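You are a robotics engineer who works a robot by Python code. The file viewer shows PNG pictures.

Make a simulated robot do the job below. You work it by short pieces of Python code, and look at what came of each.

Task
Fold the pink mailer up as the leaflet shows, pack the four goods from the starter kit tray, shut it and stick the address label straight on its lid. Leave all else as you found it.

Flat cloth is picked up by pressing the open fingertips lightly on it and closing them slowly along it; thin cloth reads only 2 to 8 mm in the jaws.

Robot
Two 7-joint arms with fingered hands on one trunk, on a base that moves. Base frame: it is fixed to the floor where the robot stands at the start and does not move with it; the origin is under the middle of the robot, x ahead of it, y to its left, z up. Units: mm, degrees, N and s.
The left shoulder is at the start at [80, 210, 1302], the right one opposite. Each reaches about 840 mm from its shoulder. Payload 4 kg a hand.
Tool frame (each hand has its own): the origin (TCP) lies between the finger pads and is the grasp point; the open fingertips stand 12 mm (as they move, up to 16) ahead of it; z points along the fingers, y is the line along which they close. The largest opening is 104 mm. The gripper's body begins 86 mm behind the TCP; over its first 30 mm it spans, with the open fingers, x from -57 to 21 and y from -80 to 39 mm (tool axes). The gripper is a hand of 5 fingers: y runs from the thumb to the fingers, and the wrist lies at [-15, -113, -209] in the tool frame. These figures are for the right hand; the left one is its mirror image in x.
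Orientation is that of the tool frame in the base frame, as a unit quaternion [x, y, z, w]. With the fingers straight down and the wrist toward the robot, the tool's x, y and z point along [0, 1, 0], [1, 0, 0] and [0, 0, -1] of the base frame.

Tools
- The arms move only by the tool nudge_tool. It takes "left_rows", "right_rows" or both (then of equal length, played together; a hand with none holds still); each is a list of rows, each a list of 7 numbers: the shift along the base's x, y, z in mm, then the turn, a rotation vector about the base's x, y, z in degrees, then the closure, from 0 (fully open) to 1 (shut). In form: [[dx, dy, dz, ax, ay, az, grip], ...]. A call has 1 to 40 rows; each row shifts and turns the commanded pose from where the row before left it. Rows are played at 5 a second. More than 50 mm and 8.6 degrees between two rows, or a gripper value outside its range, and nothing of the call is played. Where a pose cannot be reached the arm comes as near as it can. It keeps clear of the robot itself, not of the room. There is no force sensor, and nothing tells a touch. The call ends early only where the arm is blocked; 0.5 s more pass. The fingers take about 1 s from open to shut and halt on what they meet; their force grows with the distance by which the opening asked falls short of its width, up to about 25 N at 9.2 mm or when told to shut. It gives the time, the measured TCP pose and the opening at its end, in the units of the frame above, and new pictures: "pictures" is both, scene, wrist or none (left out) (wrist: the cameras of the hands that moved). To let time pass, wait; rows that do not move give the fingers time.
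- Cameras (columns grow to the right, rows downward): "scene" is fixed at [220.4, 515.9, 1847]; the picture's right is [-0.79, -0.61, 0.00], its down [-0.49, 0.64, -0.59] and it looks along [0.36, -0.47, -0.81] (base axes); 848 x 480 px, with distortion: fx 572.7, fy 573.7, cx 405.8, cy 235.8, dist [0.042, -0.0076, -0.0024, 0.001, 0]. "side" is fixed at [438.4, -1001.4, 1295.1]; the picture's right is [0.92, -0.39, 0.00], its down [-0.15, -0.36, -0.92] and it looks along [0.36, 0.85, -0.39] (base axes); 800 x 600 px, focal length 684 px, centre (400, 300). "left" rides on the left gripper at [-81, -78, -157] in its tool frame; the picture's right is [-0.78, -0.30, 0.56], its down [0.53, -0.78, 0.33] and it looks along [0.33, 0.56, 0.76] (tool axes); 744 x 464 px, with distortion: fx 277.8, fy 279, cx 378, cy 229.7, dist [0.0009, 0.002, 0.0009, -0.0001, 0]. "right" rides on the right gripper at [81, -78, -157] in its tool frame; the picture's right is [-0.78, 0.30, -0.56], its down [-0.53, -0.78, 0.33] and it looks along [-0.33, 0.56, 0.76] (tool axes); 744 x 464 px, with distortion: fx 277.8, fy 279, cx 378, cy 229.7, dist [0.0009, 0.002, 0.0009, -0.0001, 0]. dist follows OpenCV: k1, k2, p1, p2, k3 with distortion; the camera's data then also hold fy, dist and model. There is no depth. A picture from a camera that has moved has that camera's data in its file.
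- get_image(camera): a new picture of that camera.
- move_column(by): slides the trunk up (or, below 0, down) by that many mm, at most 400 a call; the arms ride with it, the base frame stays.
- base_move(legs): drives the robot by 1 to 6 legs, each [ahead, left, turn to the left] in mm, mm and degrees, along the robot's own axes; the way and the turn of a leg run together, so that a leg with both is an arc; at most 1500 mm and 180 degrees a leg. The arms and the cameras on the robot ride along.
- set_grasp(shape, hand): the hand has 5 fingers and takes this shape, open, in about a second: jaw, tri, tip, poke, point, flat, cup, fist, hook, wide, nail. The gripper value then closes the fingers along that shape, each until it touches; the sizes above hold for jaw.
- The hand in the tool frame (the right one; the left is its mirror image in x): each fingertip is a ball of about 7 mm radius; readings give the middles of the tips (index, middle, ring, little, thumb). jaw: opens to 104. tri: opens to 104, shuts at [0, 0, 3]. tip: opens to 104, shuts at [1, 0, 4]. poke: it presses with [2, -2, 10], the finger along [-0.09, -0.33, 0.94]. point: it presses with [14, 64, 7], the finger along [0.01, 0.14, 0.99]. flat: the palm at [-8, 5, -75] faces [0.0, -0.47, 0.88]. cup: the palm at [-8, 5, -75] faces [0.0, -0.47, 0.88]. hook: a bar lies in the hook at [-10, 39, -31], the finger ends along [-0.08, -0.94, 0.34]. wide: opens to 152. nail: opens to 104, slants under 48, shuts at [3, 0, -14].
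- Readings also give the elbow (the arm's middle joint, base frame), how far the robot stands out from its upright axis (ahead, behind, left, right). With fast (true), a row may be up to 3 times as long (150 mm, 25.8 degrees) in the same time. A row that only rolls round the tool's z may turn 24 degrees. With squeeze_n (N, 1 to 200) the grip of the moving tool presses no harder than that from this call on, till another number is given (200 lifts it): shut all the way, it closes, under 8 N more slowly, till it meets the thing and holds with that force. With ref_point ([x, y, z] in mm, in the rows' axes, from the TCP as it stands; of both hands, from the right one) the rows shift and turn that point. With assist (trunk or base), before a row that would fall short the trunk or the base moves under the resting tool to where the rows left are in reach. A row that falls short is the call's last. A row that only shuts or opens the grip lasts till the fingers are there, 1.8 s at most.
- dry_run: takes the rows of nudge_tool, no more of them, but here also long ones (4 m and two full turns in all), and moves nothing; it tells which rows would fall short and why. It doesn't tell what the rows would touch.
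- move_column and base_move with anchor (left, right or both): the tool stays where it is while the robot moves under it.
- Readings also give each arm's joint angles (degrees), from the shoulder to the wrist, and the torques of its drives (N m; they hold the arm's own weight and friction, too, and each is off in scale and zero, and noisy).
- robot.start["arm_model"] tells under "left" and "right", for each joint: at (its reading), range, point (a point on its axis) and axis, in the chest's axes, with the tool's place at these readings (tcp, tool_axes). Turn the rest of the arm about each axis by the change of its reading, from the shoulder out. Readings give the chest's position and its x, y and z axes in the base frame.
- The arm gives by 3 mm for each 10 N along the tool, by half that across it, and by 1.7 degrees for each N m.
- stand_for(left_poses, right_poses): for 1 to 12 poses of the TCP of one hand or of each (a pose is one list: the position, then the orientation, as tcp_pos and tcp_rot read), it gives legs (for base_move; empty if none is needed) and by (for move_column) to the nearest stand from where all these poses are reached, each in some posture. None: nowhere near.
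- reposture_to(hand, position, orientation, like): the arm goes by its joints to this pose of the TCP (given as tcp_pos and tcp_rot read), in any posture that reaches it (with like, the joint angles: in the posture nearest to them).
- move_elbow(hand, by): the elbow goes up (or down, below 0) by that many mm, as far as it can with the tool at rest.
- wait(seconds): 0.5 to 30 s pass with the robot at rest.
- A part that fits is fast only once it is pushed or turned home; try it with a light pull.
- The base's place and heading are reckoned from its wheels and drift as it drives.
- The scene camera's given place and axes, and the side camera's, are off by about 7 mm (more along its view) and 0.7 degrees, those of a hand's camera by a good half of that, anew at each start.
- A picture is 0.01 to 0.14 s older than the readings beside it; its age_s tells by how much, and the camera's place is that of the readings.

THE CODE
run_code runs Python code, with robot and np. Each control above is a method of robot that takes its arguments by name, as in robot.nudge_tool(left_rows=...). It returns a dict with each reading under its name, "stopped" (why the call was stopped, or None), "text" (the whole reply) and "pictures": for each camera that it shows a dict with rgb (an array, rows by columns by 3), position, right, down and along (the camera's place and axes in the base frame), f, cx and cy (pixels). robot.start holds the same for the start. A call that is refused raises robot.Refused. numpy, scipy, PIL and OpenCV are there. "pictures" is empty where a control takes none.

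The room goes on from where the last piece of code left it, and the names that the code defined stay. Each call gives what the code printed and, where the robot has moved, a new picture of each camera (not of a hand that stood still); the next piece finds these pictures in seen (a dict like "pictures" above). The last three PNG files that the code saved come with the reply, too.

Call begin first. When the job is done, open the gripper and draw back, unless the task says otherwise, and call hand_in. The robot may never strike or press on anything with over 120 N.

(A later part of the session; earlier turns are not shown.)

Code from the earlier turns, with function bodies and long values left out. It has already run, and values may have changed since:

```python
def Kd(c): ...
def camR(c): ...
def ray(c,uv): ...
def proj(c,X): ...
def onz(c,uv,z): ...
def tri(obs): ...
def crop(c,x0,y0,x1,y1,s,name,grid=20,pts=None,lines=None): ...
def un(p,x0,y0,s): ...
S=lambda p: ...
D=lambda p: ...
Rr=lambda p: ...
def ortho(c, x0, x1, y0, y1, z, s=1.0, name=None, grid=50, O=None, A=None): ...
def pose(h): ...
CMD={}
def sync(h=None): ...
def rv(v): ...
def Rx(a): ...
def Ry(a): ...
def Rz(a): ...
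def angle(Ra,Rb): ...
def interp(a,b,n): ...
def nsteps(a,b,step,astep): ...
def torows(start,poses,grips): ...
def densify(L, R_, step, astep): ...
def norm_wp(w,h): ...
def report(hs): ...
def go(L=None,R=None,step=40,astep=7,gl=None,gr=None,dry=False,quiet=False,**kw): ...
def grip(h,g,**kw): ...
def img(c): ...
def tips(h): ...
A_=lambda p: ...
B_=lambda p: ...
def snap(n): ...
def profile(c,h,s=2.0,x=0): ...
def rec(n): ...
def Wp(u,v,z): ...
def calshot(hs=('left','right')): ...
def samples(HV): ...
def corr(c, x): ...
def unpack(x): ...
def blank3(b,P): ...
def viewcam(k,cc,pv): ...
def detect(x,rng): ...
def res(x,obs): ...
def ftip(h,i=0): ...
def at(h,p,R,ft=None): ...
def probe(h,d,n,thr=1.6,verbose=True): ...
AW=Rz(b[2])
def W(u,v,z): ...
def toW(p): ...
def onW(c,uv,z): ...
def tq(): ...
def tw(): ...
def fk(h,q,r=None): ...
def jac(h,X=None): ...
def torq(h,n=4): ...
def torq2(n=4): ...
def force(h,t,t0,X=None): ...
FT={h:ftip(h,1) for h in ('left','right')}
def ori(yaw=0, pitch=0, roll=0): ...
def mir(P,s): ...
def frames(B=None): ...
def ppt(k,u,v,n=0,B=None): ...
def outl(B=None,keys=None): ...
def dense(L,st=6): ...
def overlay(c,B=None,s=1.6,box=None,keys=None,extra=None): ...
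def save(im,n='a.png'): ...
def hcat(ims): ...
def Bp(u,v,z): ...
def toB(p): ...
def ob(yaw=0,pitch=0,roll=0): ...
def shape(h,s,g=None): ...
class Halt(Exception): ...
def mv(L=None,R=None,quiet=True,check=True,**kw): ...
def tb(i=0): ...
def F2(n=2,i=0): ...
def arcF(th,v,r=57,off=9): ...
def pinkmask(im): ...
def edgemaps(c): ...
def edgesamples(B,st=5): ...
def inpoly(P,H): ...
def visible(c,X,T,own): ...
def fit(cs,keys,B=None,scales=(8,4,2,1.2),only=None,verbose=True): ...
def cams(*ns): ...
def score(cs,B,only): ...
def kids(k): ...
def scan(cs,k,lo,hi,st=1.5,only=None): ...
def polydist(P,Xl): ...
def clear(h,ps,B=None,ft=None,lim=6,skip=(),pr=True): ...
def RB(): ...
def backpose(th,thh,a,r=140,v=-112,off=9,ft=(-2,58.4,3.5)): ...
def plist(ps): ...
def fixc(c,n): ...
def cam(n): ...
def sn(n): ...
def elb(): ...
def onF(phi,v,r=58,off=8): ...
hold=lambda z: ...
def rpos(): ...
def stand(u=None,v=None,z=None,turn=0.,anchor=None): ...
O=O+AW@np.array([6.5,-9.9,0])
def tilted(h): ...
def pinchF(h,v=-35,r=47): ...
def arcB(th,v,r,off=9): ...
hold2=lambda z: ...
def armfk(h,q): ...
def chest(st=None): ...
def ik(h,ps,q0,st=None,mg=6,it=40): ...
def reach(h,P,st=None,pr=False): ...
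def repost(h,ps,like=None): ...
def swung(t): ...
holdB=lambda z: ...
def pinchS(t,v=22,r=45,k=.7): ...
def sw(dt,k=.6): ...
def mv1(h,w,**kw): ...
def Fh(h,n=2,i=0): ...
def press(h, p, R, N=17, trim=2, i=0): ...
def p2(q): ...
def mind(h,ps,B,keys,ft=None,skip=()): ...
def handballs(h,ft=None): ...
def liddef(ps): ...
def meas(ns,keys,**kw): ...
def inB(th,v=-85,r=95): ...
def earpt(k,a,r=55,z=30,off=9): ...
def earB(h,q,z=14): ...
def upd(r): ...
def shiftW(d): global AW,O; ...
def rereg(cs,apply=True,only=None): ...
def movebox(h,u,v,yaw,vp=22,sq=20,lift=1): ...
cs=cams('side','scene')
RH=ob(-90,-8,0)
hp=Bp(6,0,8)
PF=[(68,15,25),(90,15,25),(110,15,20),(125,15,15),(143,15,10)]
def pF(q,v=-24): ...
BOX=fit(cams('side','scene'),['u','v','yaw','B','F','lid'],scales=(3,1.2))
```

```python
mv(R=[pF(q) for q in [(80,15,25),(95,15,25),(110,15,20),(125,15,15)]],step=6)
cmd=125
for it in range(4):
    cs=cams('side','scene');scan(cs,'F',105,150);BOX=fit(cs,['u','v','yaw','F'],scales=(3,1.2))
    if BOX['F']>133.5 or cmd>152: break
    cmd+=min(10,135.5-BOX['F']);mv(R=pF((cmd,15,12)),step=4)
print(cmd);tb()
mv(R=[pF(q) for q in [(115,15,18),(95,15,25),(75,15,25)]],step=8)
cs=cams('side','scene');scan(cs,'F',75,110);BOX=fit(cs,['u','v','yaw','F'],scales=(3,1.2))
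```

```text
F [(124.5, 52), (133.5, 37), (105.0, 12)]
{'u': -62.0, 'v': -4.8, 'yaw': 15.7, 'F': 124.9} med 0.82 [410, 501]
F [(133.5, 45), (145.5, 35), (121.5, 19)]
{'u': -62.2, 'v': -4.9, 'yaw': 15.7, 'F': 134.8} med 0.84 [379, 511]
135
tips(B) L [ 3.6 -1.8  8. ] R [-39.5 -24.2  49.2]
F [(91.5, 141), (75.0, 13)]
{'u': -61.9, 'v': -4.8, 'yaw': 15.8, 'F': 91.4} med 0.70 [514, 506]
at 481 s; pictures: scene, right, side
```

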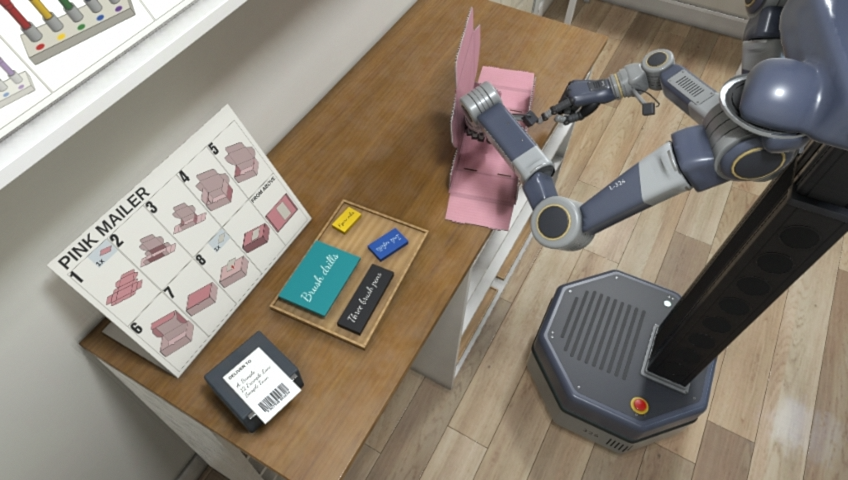

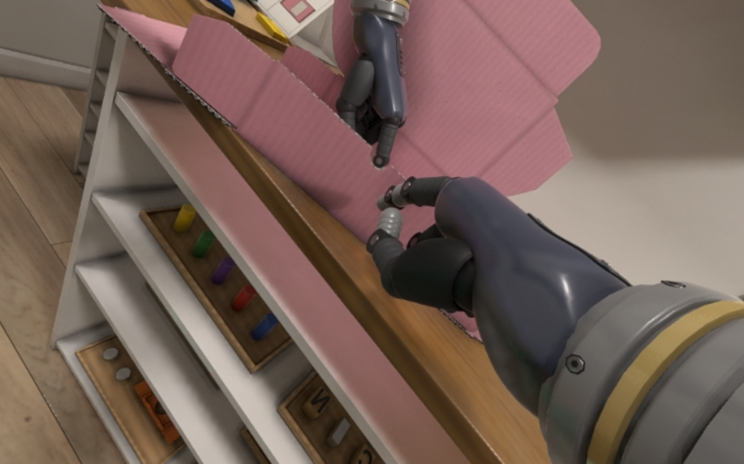

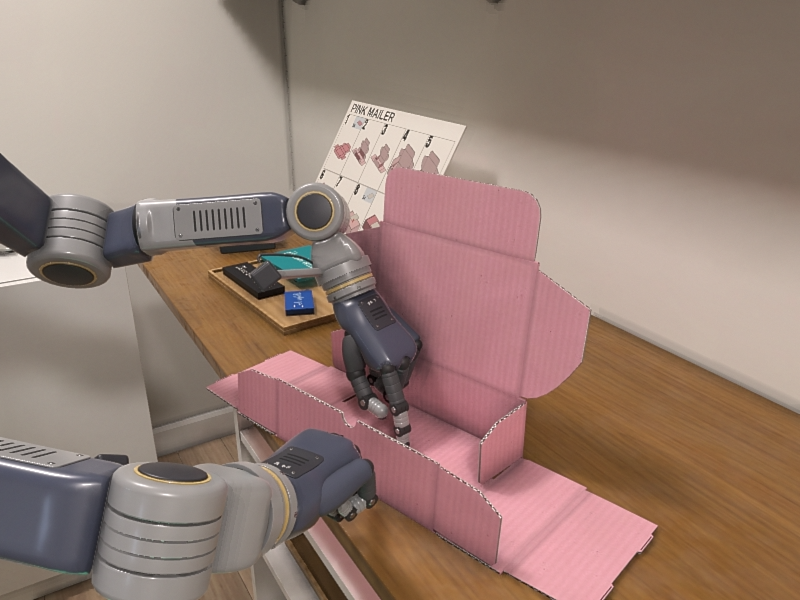

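```python
mv(R=[pF(q) for q in [(95,15,25),(110,15,20),(125,15,15),(139.5,15,12)]],step=6)
cs=cams('side','scene');scan(cs,'F',125,150)
mv(R=[pF(q) for q in [(115,15,18),(95,15,25),(72,15,25)]],step=8)
cs=cams('side','scene');scan(cs,'F',75,110);BOX=fit(cs,['u','v','yaw','F'],scales=(3,1.2))
def earF(h,q,z=14):
    s=1 if h=='right' else -1
    return at(h,earpt('eFR' if h=='right' else 'eFL',q[0],z=z),ob(s*q[1],q[2],s*q[3]))
EF=[(-14,15,8,0),(0,15,8,0),(20,22,8,0),(45,35,5,0),(70,50,3,0),(95,65,0,0),(115,75,0,0),(131,82,0,0)]
for q in EF: print(q[0],end=' ');clear('right',earF('right',q),{**BOX,'F':92,'eFR':max(0,q[0]+2)},lim=5)
reach('right',[earF('right',q) for q in EF])
```

```text
F [(134.0, 45), (147.5, 39), (125.0, 18)]
F [(96.0, 143), (108.0, 54)]
{'u': -62.1, 'v': -4.4, 'yaw': 15.9, 'F': 95.9} med 0.73 [516, 496]
-14 right clear
0 right eFR/indexD:3
20 right eFR/indexD:3
45 right eFR/indexD:3
70 right eFR/indexD:2
95 right eFR/indexD:1
115 right eFR/indexD:1
131 right eFR/indexD:1
at 486 s; pictures: scene, right, side
```

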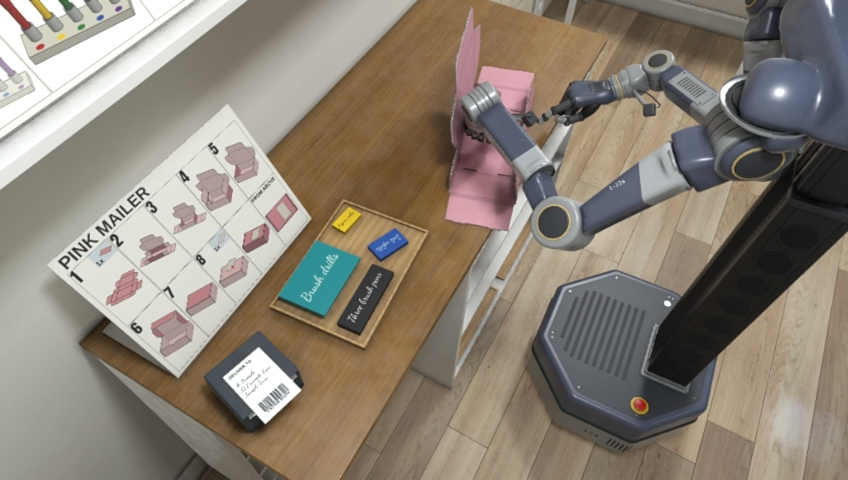

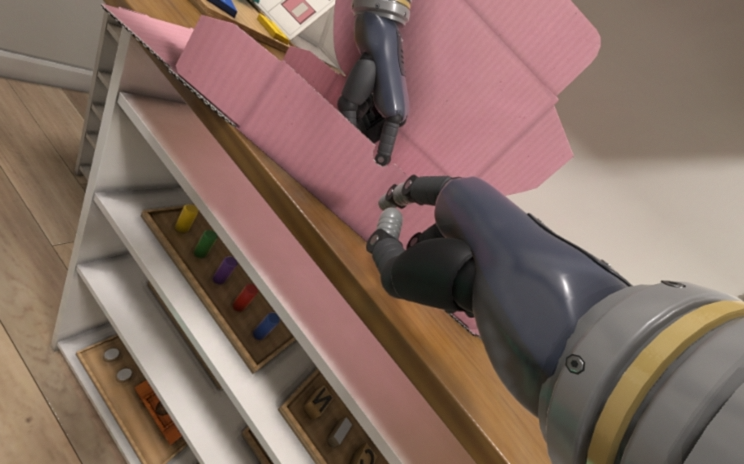

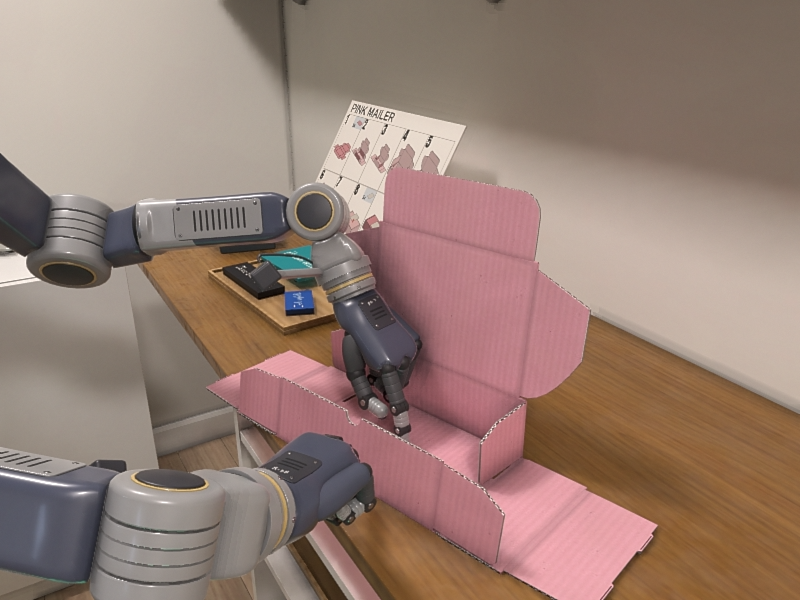

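```python
Rk=ob(60,-5)
mv(R=[at('right',Bp(-110,-60,110),ob(20,15)),at('right',Bp(-60,-120,130),ob(45,0)),at('right',Bp(-48,-100,100),Rk),at('right',Bp(-48,-100,60),Rk)],step=20);elb()
clear('right',at('right',Bp(-66,-100,60),Rk),{**BOX,'F':88})
mv(R=at('right',Bp(-65,-100,60),Rk),step=4)
mv(R=[at('right',Bp(-55,-100,62),Rk),at('right',Bp(-55,-100,110),Rk)],step=10)
cs=cams('side','scene');scan(cs,'F',70,105);BOX=fit(cs,['u','v','yaw','F'],scales=(3,1.2))
mv(R=[at('right',Bp(-105,-165,110),ob(20,5)),at('right',Bp(-100,-165,40),ob(15,8)),earF('right',EF[0])],step=20);elb()
mv(R=[earF('right',q) for q in EF[1:4]],step=5,astep=4)
cs=cams('side','scene','right');scan(cs,'eFR',0,70);BOX=fit(cs,['u','v','yaw','F','eFR'],scales=(3,1.2))
```

```text
elbows W [-317.5  324.4  193.4] [-358.3 -375.2  190.4] q [ 23.  49. -64.  70.  64. -71. -44.] [ 49.  48. -61.  84.  69. -88. -54.]
right F/indexD:3
F [(89.5, 77), (100.0, 53)]
{'u': -61.6, 'v': -4.1, 'yaw': 16.0, 'F': 91.0} med 0.75 [387, 492]
elbows W [-317.   322.6  192.3] [-507.8 -167.6  103.8] q [ 23.  49. -64.  70.  64. -71. -44.] [ 88.  -5. -57. 108.  34. -82. -59.]
eFR [(49.5, 29), (4.5, 21), (10.5, 18)]
{'u': -62.5, 'v': -4.8, 'yaw': 15.9, 'F': 90.2, 'eFR': 50.9} med 0.87 [439, 509, 191]
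at 500 s; pictures: scene, right, side
```

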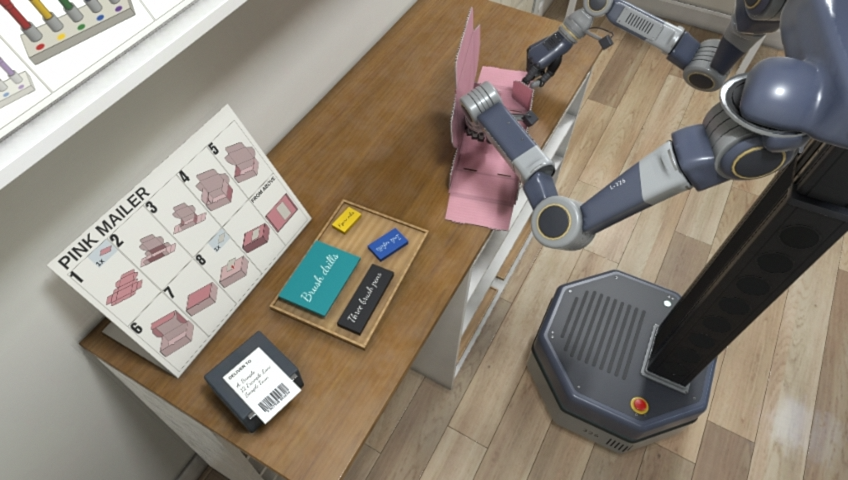

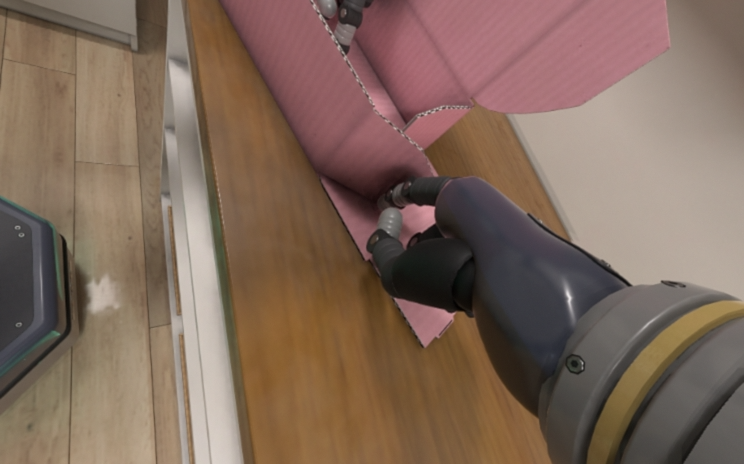

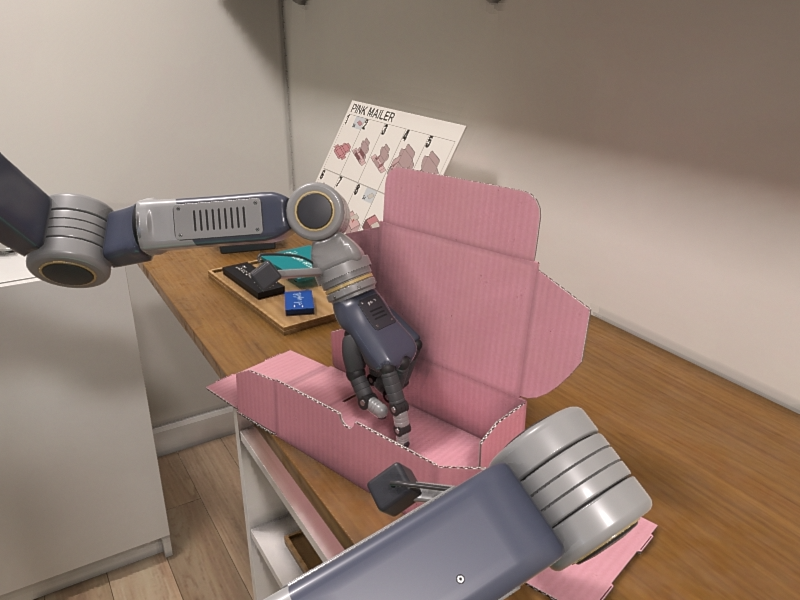

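```python
mv(R=[earF('right',q) for q in EF[4:]],step=5,astep=4)
cs=cams('side','scene','right','left');scan(cs,'eFR',110,150);crop(cs[3],250,0,500,200,3,'a.png',0)
mv(R=[earF('right',q) for q in (EF[6],EF[5],EF[4])]+[at('right',Bp(-30,-200,50),ob(60,5)),at('right',Bp(-20,-230,120),ob(50,-5))],step=8,astep=4)
cs=cams('side','scene','right');scan(cs,'eFR',70,115);BOX=fit(cs,['u','v','yaw','F','eFR','eBR','B','lid'],scales=(3,1.2));elb()
save(overlay(cs[2],s=2,box=(0,0,450,400)),'b.png')
```

```text
eFR [(129.5, 38), (134.0, 35), (143.0, 23)]
eFR [(85.0, 39), (77.5, 32), (113.5, 4)]
{'u': -64.0, 'v': -5.4, 'yaw': 15.5, 'F': 90.8, 'eFR': 81.4, 'eBR': 91.2, 'B': 92.8, 'lid': -10.7} med 0.94 [427, 517, 276]
elbows W [-317.5  323.4  193.9] [-335.  -410.2  241. ] q [ 23.  49. -64.  70.  64. -71. -44.] [ 51.  60. -53.  68.  75. -92. -59.]
at 510 s; pictures: scene, right, left, side, a.png, b.png
```

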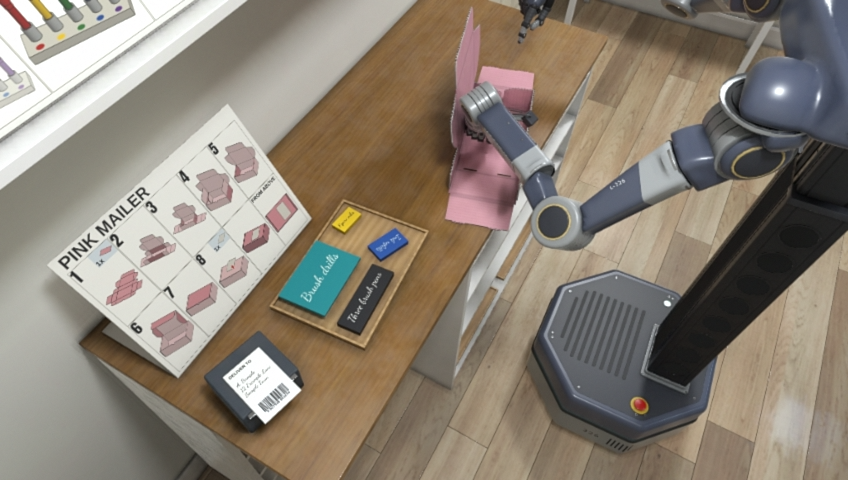

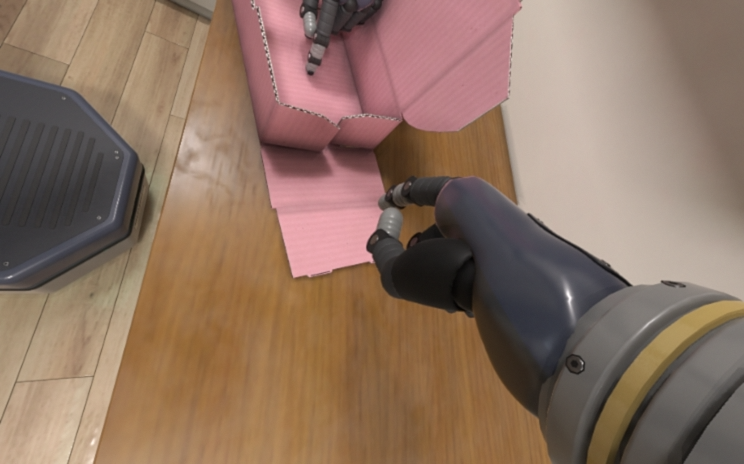

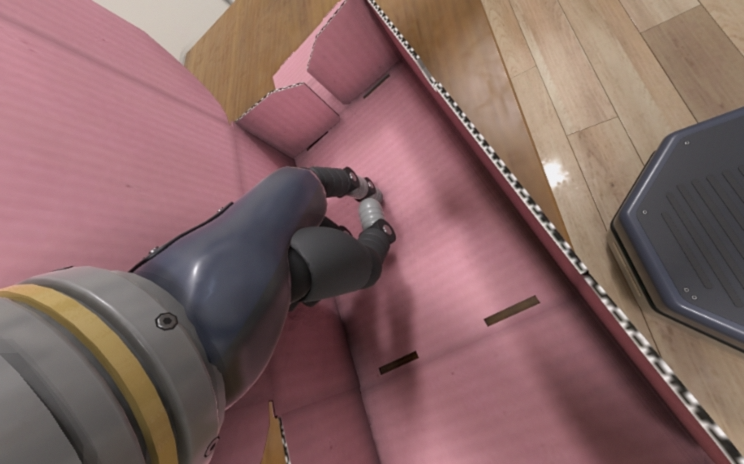

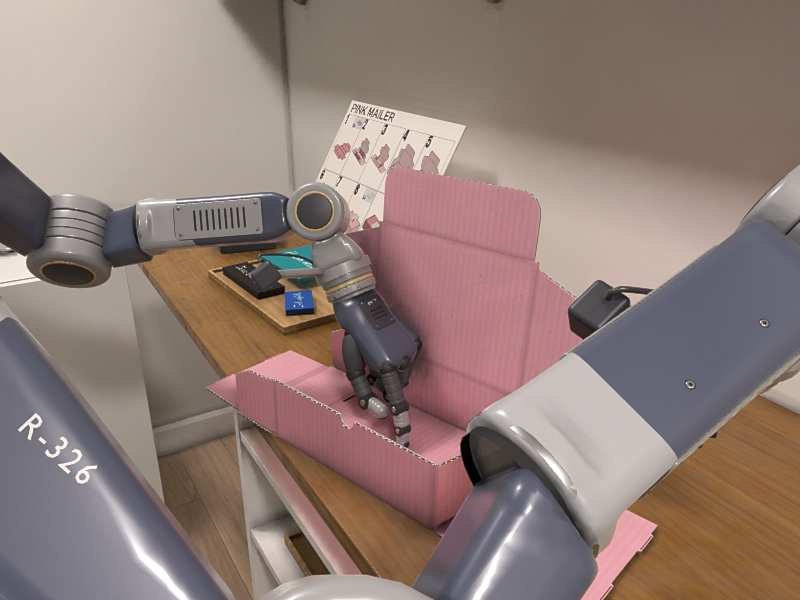

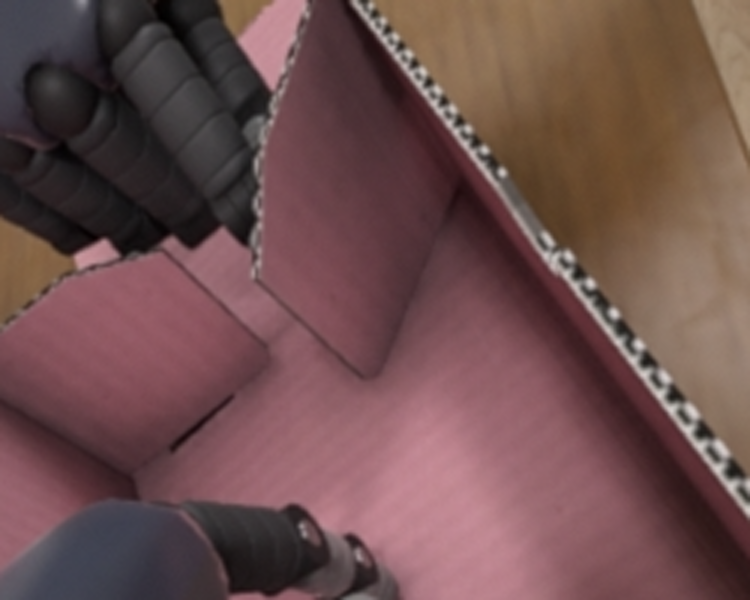

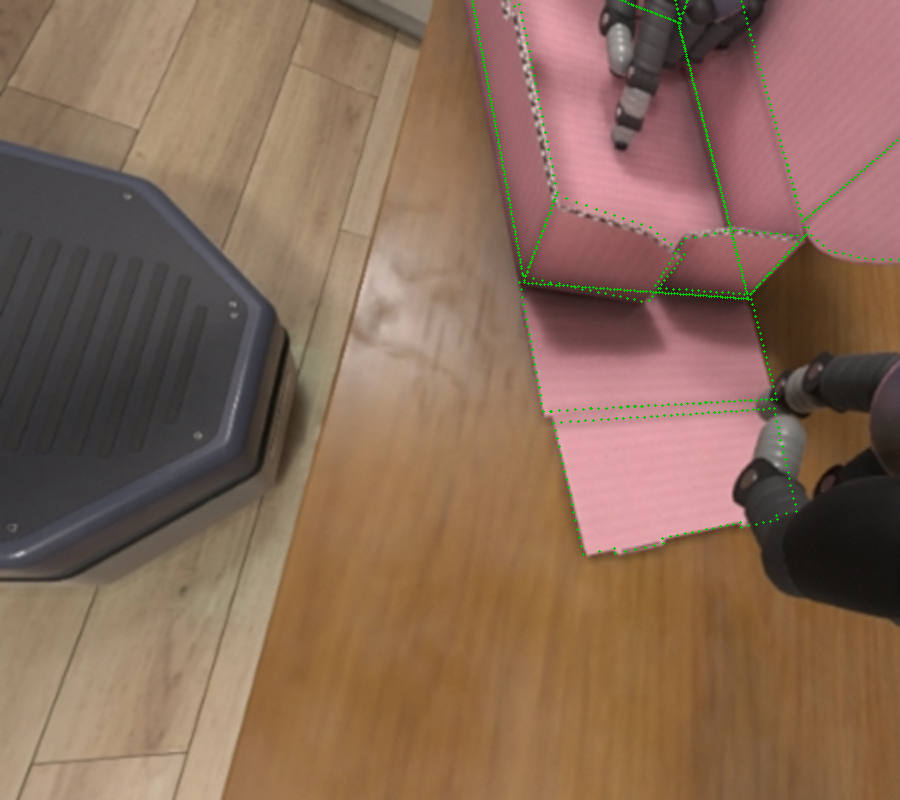

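```python
mv(R=[at('right',Bp(-30,-200,50),ob(60,5)),earF('right',EF[4])],step=15)
mv(R=[earF('right',q) for q in EF[5:]+[(139,84,0,0)]],step=6,astep=4)
mv(R=[earF('right',q) for q in (EF[7],EF[6],EF[5],EF[4])]+[at('right',Bp(-30,-200,50),ob(60,5)),at('right',Bp(-20,-230,120),ob(50,-5))],step=8,astep=4)
cs=cams('side','scene','right');scan(cs,'eFR',70,115);BOX=fit(cs,['F','eFR','eBR'],scales=(3,1.2))
mv(L=[(CMD['left'][0]+[0,0,25],None),(CMD['left'][0]+RB()@[-20,0,40],None),(CMD['left'][0]+RB()@[-20,60,130],None),at('left',Bp(-40,230,140),ob(-50,0))],step=15)
BOX=fit(cams('side','scene'),['u','v','yaw','F','B','lid'],scales=(3,1.2))
FT['right']=ftip('right')
for yw in (60,75,85):
    ps=at('right',Bp(-5,15,8),ob(yw,-8,0));clear('right',ps,skip=('indexD',));print(reach('right',[ps]))
print(reach('left',[earF('left',q) for q in EF]))
```

```text
eFR [(91.0, 43), (88.0, 43), (112.0, 11)]
{'F': 90.1, 'eFR': 88.1, 'eBR': 92.6} med 0.99 [415, 501, 295]
{'u': -62.2, 'v': -3.6, 'yaw': 15.9, 'F': 89.1, 'B': 91.9, 'lid': -7.6} med 0.66 [454, 530]
right clear
0.1298472209311349
right clear
0.3451333187927142
right clear
0.029661703489621265
0.9866092601088601
at 528 s; pictures: scene, right, left, side
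```

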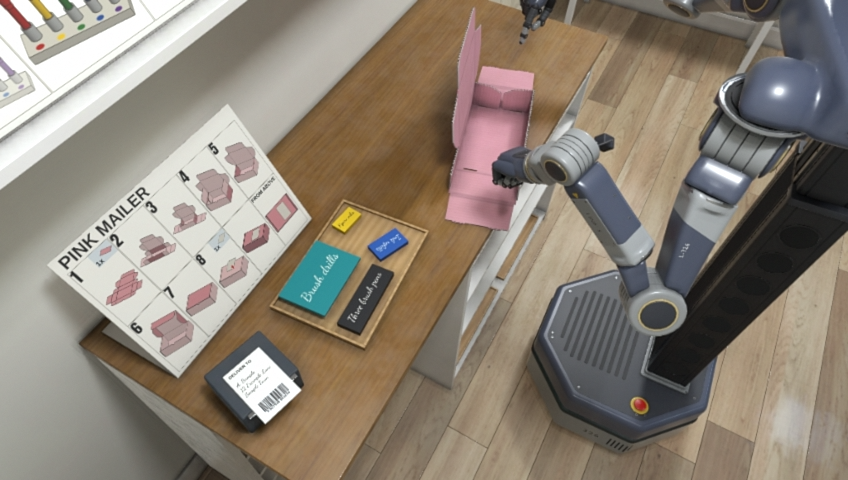

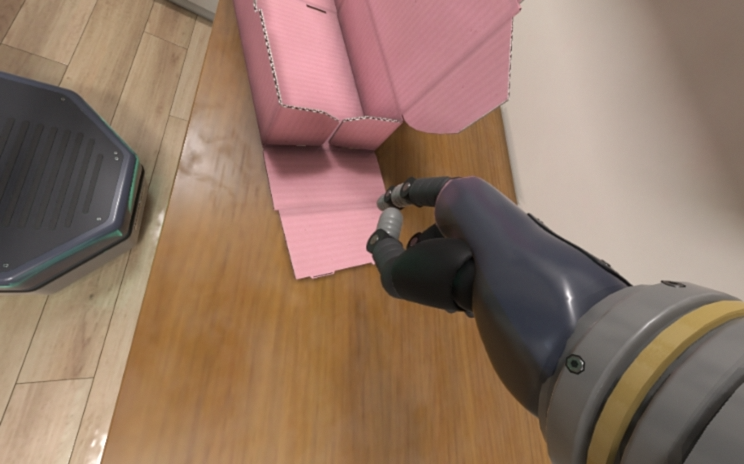

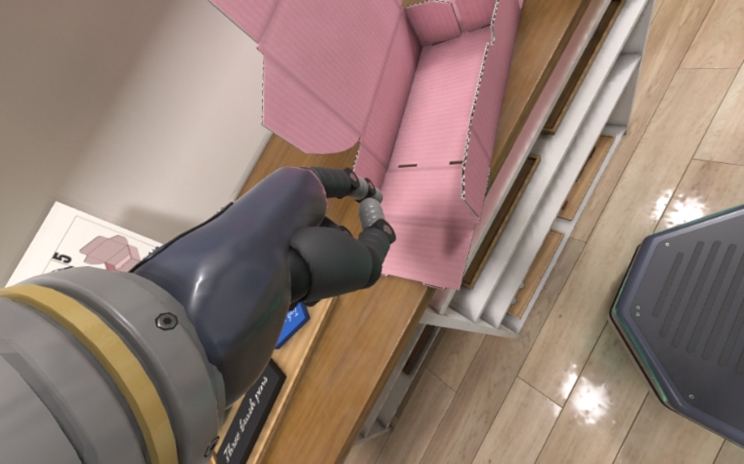

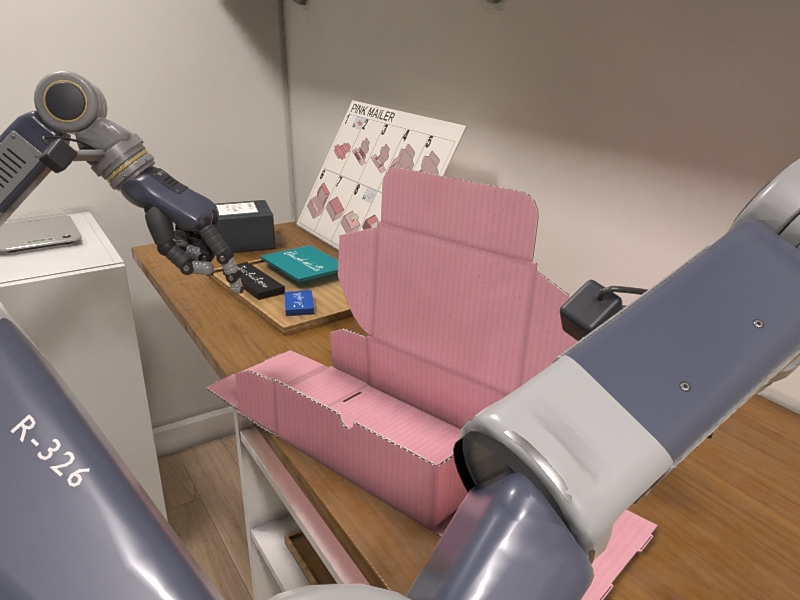

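```python
RH=ob(70,-8,0);FT['left']=ftip('left')
mv(R=[at('right',Bp(-15,-120,125),RH),at('right',Bp(-5,15,110),RH),at('right',Bp(-5,15,25),RH)],step=20);elb()
press('right',Bp(-5,15,8),RH,N=15)
BOX=fit(cams('side','scene'),['u','v','yaw','F'],scales=(3,1.2))
mv(L=[at('left',Bp(-105,170,110),ob(-25,5)),at('left',Bp(-100,167,40),ob(-20,8)),earF('left',(-14,20,8,0))],step=20);elb()
rereg(cams('left'),apply=False)
EFL=[(0,20,8,0),(20,25,8,0),(45,35,5,0),(70,50,3,0),(95,65,0,0),(115,75,0,0),(131,82,0,0),(139,84,0,0)]
mv(L=[earF('left',q) for q in EFL[:3]],step=5,astep=4)
cs=cams('side','scene','left');scan(cs,'eFL',0,70);BOX=fit(cs,['u','v','yaw','F','eFL'],scales=(3,1.2))
```

```text
elbows W [-499.6  360.8  138.4] [-287.1 -318.9  208.4] q [ 78.  31. -62. 124.  55. -99. -21.] [ 27.  52. -65.  71.  69. -79. -52.]
press right [ -0.1   0.8 -14.4] [-4.3 15.7  7.9]
{'u': -61.8, 'v': -3.7, 'yaw': 16.0, 'F': 89.1} med 0.69 [499, 489]
elbows W [-697.6  141.6  175.7] [-296.9 -320.   200.8] q [ 21. -39. -23. 127.  -6. -46. -12.] [ 28.  50. -66.  69.  70. -75. -55.]
drift [[-10.7  -5.1   1.6]]
eFL [(28.5, 39), (34.5, 38), (51.0, 26)]
{'u': -62.0, 'v': -3.7, 'yaw': 16.0, 'F': 92.2, 'eFL': 28.6} med 0.90 [499, 520, 201]
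at 548 s; pictures: scene, right, left, side
```

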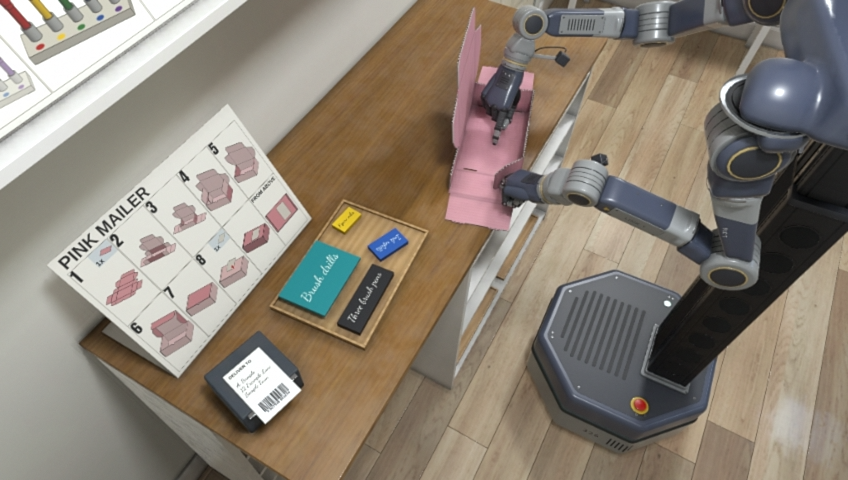

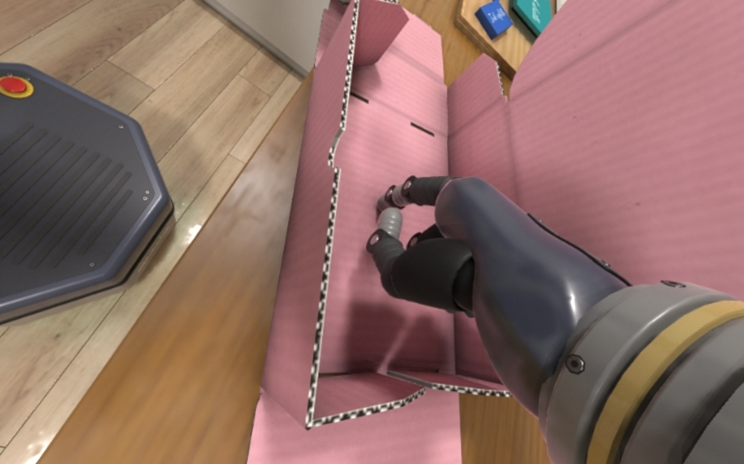

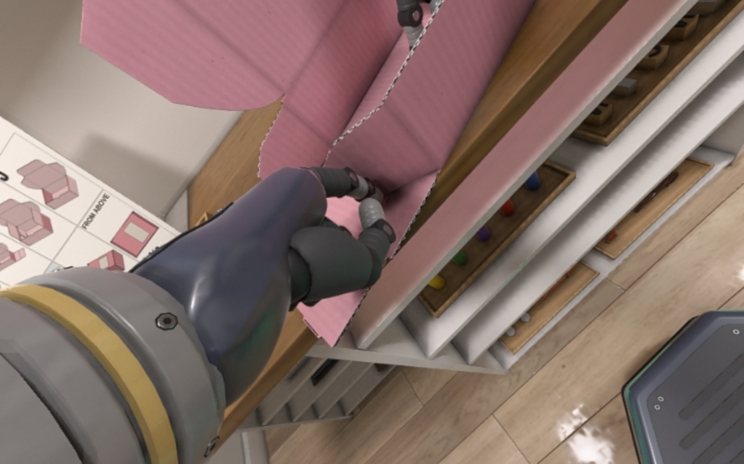

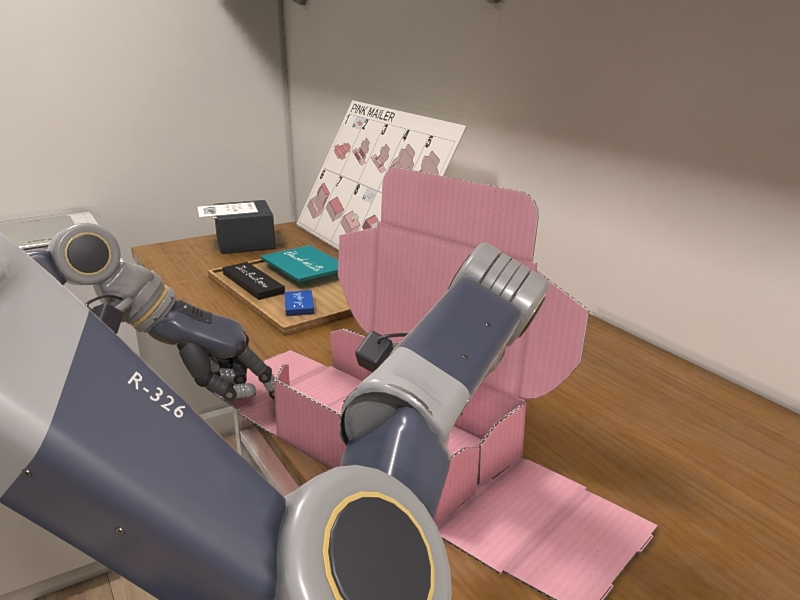

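```python
def handoff(h,pt,keys=(),only=None):
    c=cam(h);B2=fit([c],['u','v','yaw','z']+list(keys),only=only,scales=(10,5,2.5,1.2))
    d=ppt('base',*pt,B=B2)-ppt('base',*pt);print('offset',h,d@RB());return d
scan(cams('side','scene'),'eFL',35,80)
dL=handoff('left',(-50,140,0),['eFL'])
def off(ps,d): return (ps[0]+d*[1,1,0],ps[1])
mv(L=[off(earF('left',q),dL) for q in EFL[3:5]],step=5,astep=4);elb()
scan(cams('side','scene','right'),'eFL',75,120)
dL=handoff('left',(-20,112,0),['eFL'])
```

```text
eFL [(35.0, 33), (50.0, 30)]
{'u': -65.3, 'v': -2.1, 'yaw': 16.0, 'z': -5.8, 'eFL': 46.1} med 0.51 [220]
offset left [-2.7  2.4 -6.8]
elbows W [-480.4  225.7   99.8] [-295.4 -322.4  201.5] q [ 16.  10. -11. 101.  32. -88. -50.] [ 28.  50. -66.  69.  70. -75. -55.]
eFL [(100.5, 18), (118.5, 9), (78.0, -7)]
{'u': -68.4, 'v': -3.4, 'yaw': 15.7, 'z': -6.2, 'eFL': 98.5} med 0.69 [280]
offset left [-5.5  2.1 -7.2]
at 551 s; pictures: scene, left, side
```

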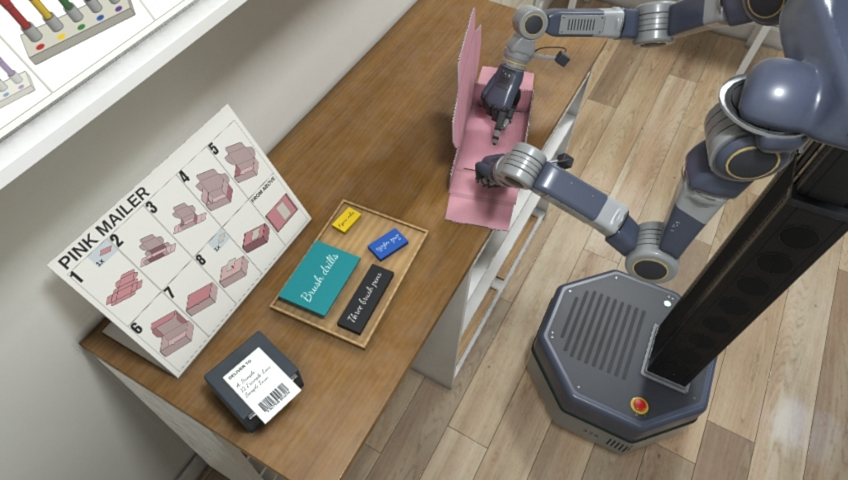

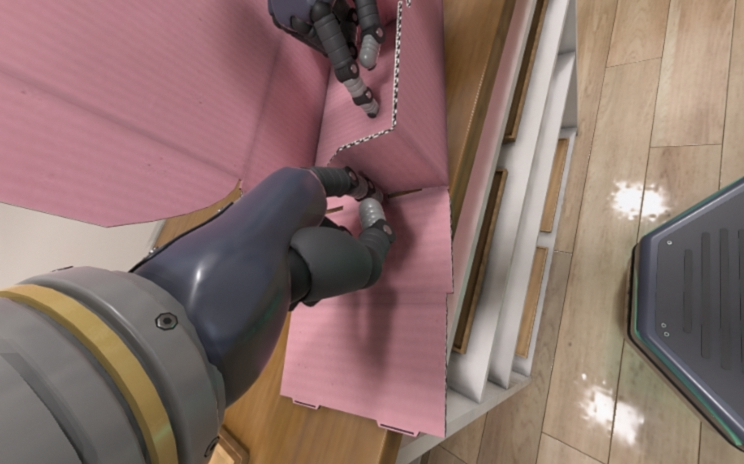

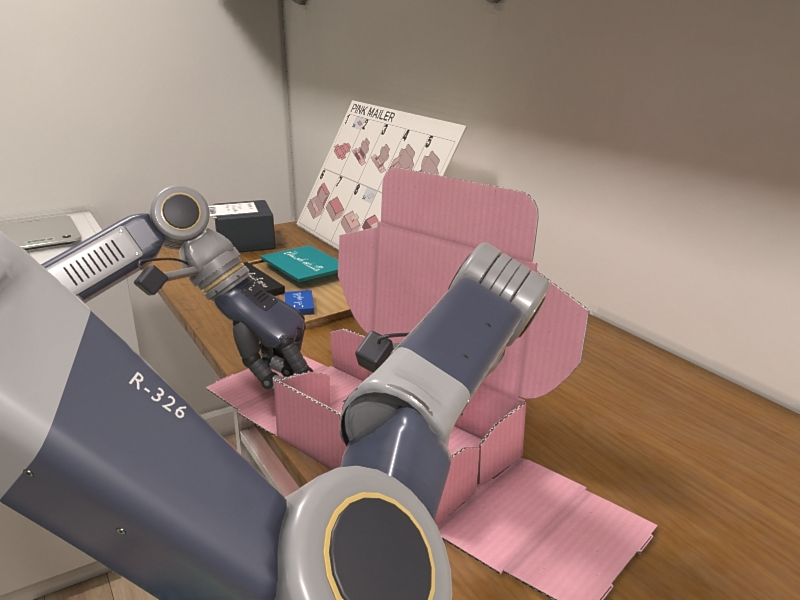

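```python
dL=dL*.7
mv(L=[off(earF('left',q),dL) for q in EFL[5:7]+[(137,84,0,0)]],step=5,astep=4)
cs=cams('side','scene','right','left');scan(cs,'eFL',115,155);fit(cs[3:],['u','v','yaw','z','eFL'])
mv(L=[off(earF('left',q),dL) for q in (EFL[6],EFL[5],EFL[4],EFL[3])]+[at('left',Bp(-30,200,50),ob(-60,5)),at('left',Bp(-20,230,120),ob(-55,-5))],step=8,astep=4)
cs=cams('side','scene','left');scan(cs,'eFL',70,115);BOX=fit(cs[:2],['u','v','yaw','F','eFL'],scales=(3,1.2));fit(cs[2:],['u','v','yaw','z','eFL','F']);elb()
def earB(h,q,z=14):
    s=1 if h=='right' else -1
    return at(h,earpt('eBR' if h=='right' else 'eBL',q[0],z=z),ob(s*q[1],q[2],s*q[3]))
EB=[(-12,100,8,10),(0,100,8,10),(20,95,8,10),(45,85,5,5),(70,78,3,0),(95,68,0,-3),(112,62,0,-6),(125,58,0,-8),(135,54,0,-10)]
for st in [None,(-540,30,360,-5),(-500,40,340,-9)]: print(st,[round(reach('left',[earB('left',q)],st)) for q in EB],reach('right',[CMD['right']],st))
```

```text
eFL [(140.5, 29), (149.5, 23), (128.5, 12)]
{'u': -67.5, 'v': -2.7, 'yaw': 16.1, 'z': -5.2, 'eFL': 139.1} med 0.68 [317]
eFL [(94.0, 22), (85.0, -2)]
{'u': -61.9, 'v': -3.7, 'yaw': 15.9, 'F': 91.2, 'eFL': 95.2} med 0.66 [503, 492]
{'u': -68.1, 'v': -0.1, 'yaw': 16.0, 'z': -3.3, 'eFL': 92.4, 'F': 89.6} med 0.48 [288]
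elbows W [-430.9  266.2  116.8] [-295.4 -322.4  201.5] q [  32.   22.  -10.  115.   36. -115.  -41.] [ 28.  50. -66.  69.  70. -75. -55.]
None [7, 0, 0, 0, 0, 0, 0, 0, 0] 0.23243612132756175
(-540, 30, 360, -5) [0, 0, 0, 0, 0, 0, 0, 0, 0] 0.010780156184701002
(-500, 40, 340, -9) [0, 0, 0, 0, 0, 0, 0, 0, 0] 0.029005716994964386
at 560 s; pictures: scene, right, left, side
```

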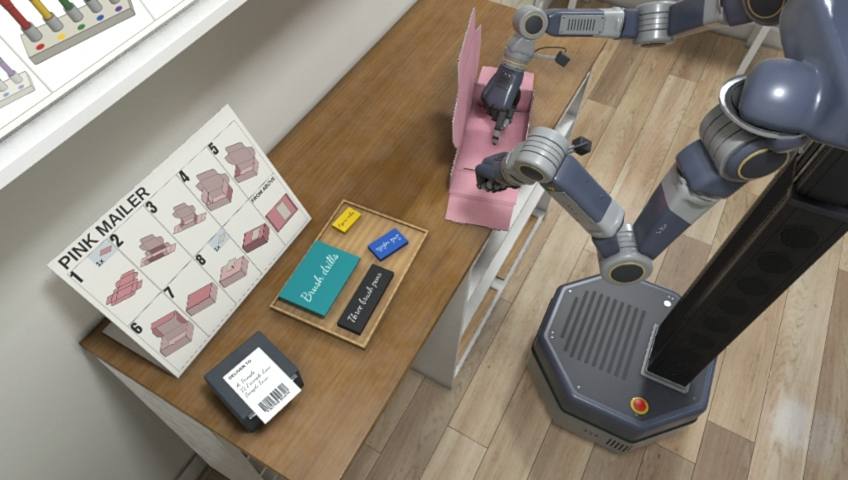

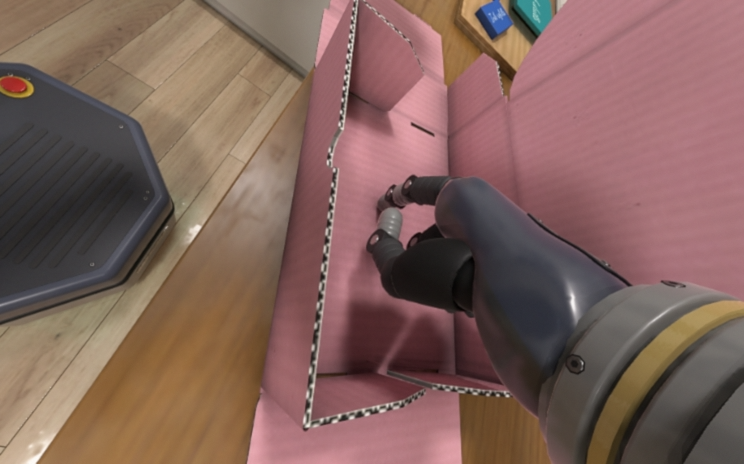

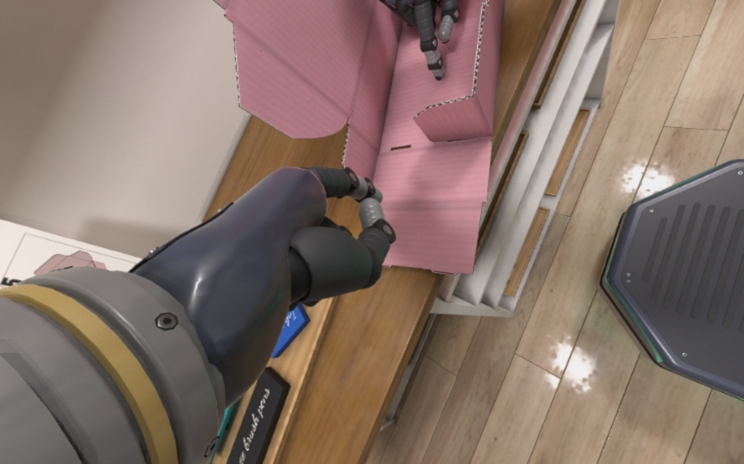

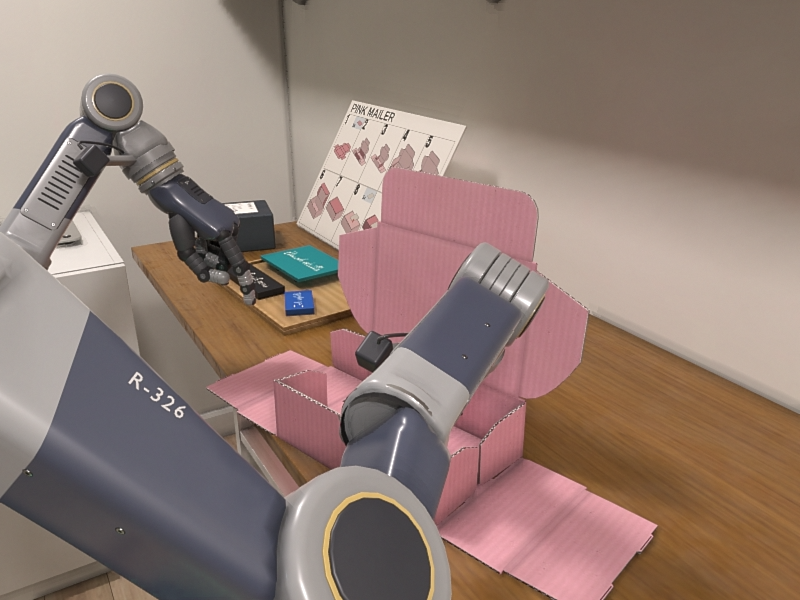

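```python
EB=[(-12,92,8,2),(0,92,8,4),(20,90,8,6),(45,85,5,5),(70,78,3,0),(95,68,0,-3),(112,62,0,-6),(125,58,0,-8),(136,54,0,-10)]
for q in EB: print(q[0],end=' ');clear('left',earB('left',q),{**BOX,'eBL':max(0,q[0]+2)},lim=4)
upd(robot.move_elbow(hand='left',by=100))
mv(L=[at('left',Bp(70,240,100),ob(-75,5)),at('left',Bp(95,215,60),ob(-88,8,-2)),at('left',Bp(95,172,35),ob(-92,8,-2)),earB('left',EB[0])],step=20);elb()
dL=handoff('left',(60,150,0))*.7
mv(L=[off(earB('left',q),dL) for q in EB[1:4]],step=5,astep=4)
cs=cams('side','scene','right');scan(cs,'eBL',0,70);BOX=fit(cs[:2],['u','v','yaw','B','lid','eBL'],scales=(3,1.2))
```

```text
-12 left clear
0 left clear
20 left clear
45 left clear
70 left eBL/indexD:4
95 left eBL/indexD:2
112 left eBL/indexD:1
125 left eFL/thumbD:-2 eBL/indexD:1
136 left eFL/thumbD:-7 eBL/indexD:1
elbows W [-332.9  385.4  225.4] [-295.4 -322.4  201.5] q [ 38.  57. -63.  43.  95. -78. -86.] [ 28.  50. -66.  70.  70. -75. -55.]
{'u': -65.1, 'v': -0.5, 'yaw': 16.1, 'z': -5.4} med 0.48 [257]
offset left [-2.5  4.2 -6.4]
eBL [(48.0, 37), (4.5, 0), (10.5, -4)]
{'u': -62.0, 'v': -3.9, 'yaw': 16.0, 'B': 92.3, 'lid': -8.1, 'eBL': 47.0} med 0.65 [486, 488]
at 569 s; pictures: scene, left, side
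```

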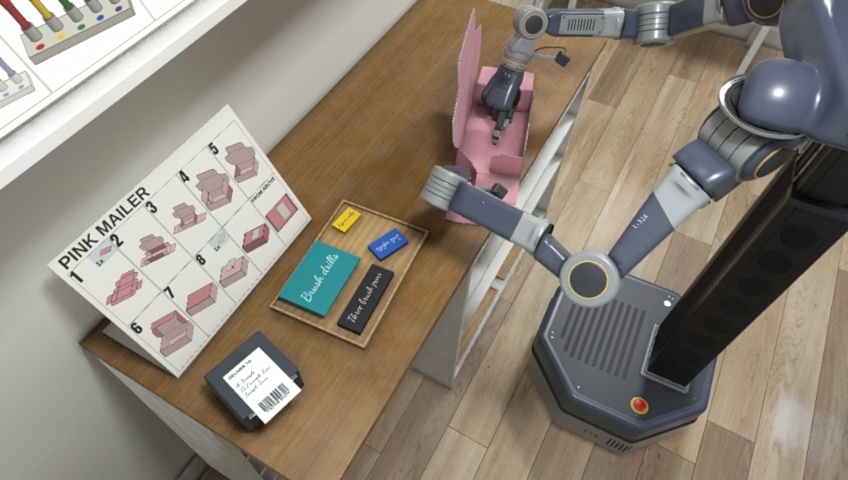

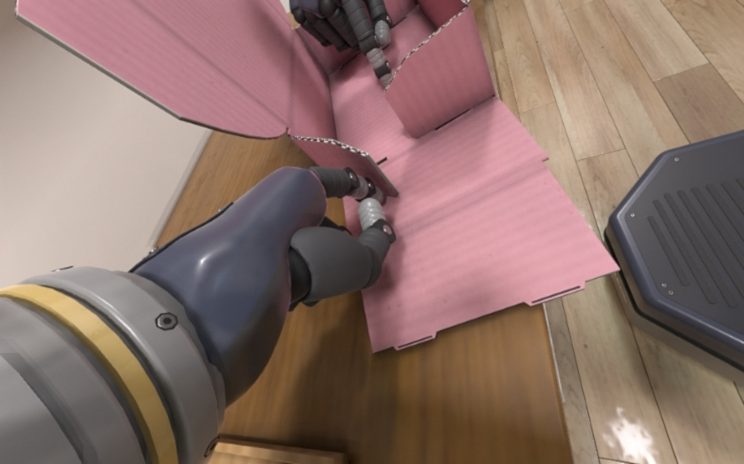

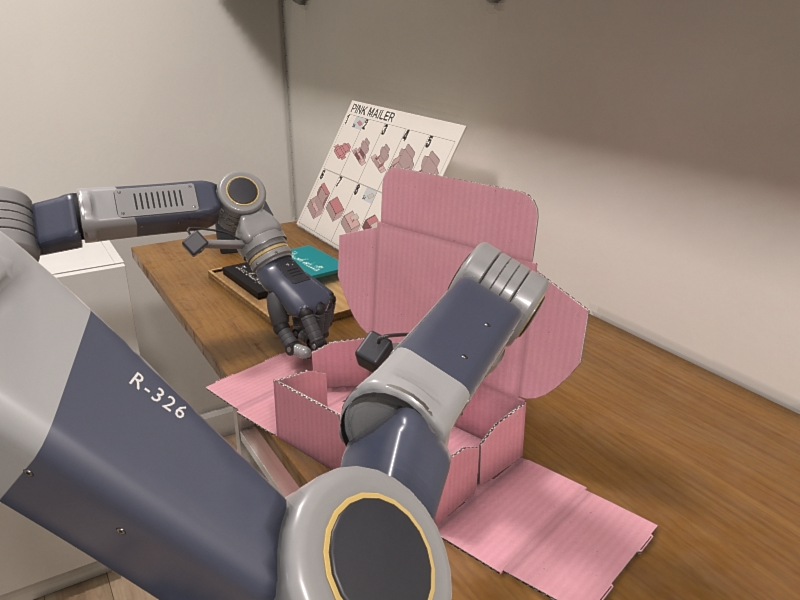

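```python
EB=[(70,80,3,0),(95,72,0,-3),(112,68,0,-6),(125,66,0,-8),(136,64,0,-9)]
for q in EB[2:]: print(q[0],end=' ');clear('left',earB('left',q),{**BOX,'eBL':max(0,q[0]+2)},lim=4)
mv(L=[off(earB('left',q),dL) for q in EB],step=5,astep=4)
cs=cams('side','scene','right','left');scan(cs,'eBL',115,155);fit(cs[:2],['u','v','yaw','eBL'],scales=(3,1.2))
mv(L=[off(earB('left',q),dL) for q in EB[-2::-1]]+[at('left',Bp(25,200,50),ob(-75,5)),at('left',Bp(-10,230,120),ob(-55,-5))],step=8,astep=4)
cs=cams('side','scene','left');scan(cs,'eBL',70,115);BOX=fit(cs[:2],['u','v','yaw','F','B','lid','eFL','eBL'],scales=(3,1.2));B2=fit(cs[2:],['u','v','yaw','z','eFL','eBL','F','B']);elb()
save(overlay(cs[2],B2,s=2,box=(300,0,744,400)))
```

```text
112 left eBL/indexD:0
125 left eFL/thumbD:3 eBL/indexD:0
136 left eFL/thumbD:0 eBL/indexD:0
eBL [(133.0, 23), (115.0, 20), (121.0, 15)]
{'u': -61.8, 'v': -4.0, 'yaw': 16.0, 'eBL': 140.3} med 0.61 [464, 465]
eBL [(98.5, 26), (89.5, 26), (77.5, 22)]
{'u': -61.9, 'v': -3.8, 'yaw': 15.9, 'F': 90.3, 'B': 92.3, 'lid': -8.0, 'eFL': 95.8, 'eBL': 97.5} med 0.64 [491, 467]
{'u': -67.0, 'v': 0.2, 'yaw': 15.9, 'z': -3.3, 'eFL': 92.0, 'eBL': 97.8, 'F': 88.9, 'B': 92.0} med 0.53 [301]
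elbows W [-484.6  446.6  209.2] [-297.6 -320.1  202.5] q [ 77.  52. -76. 112.  66. -84. -17.] [ 28.  50. -66.  69.  70. -75. -55.]
at 581 s; pictures: scene, right, left, side, a.png
```

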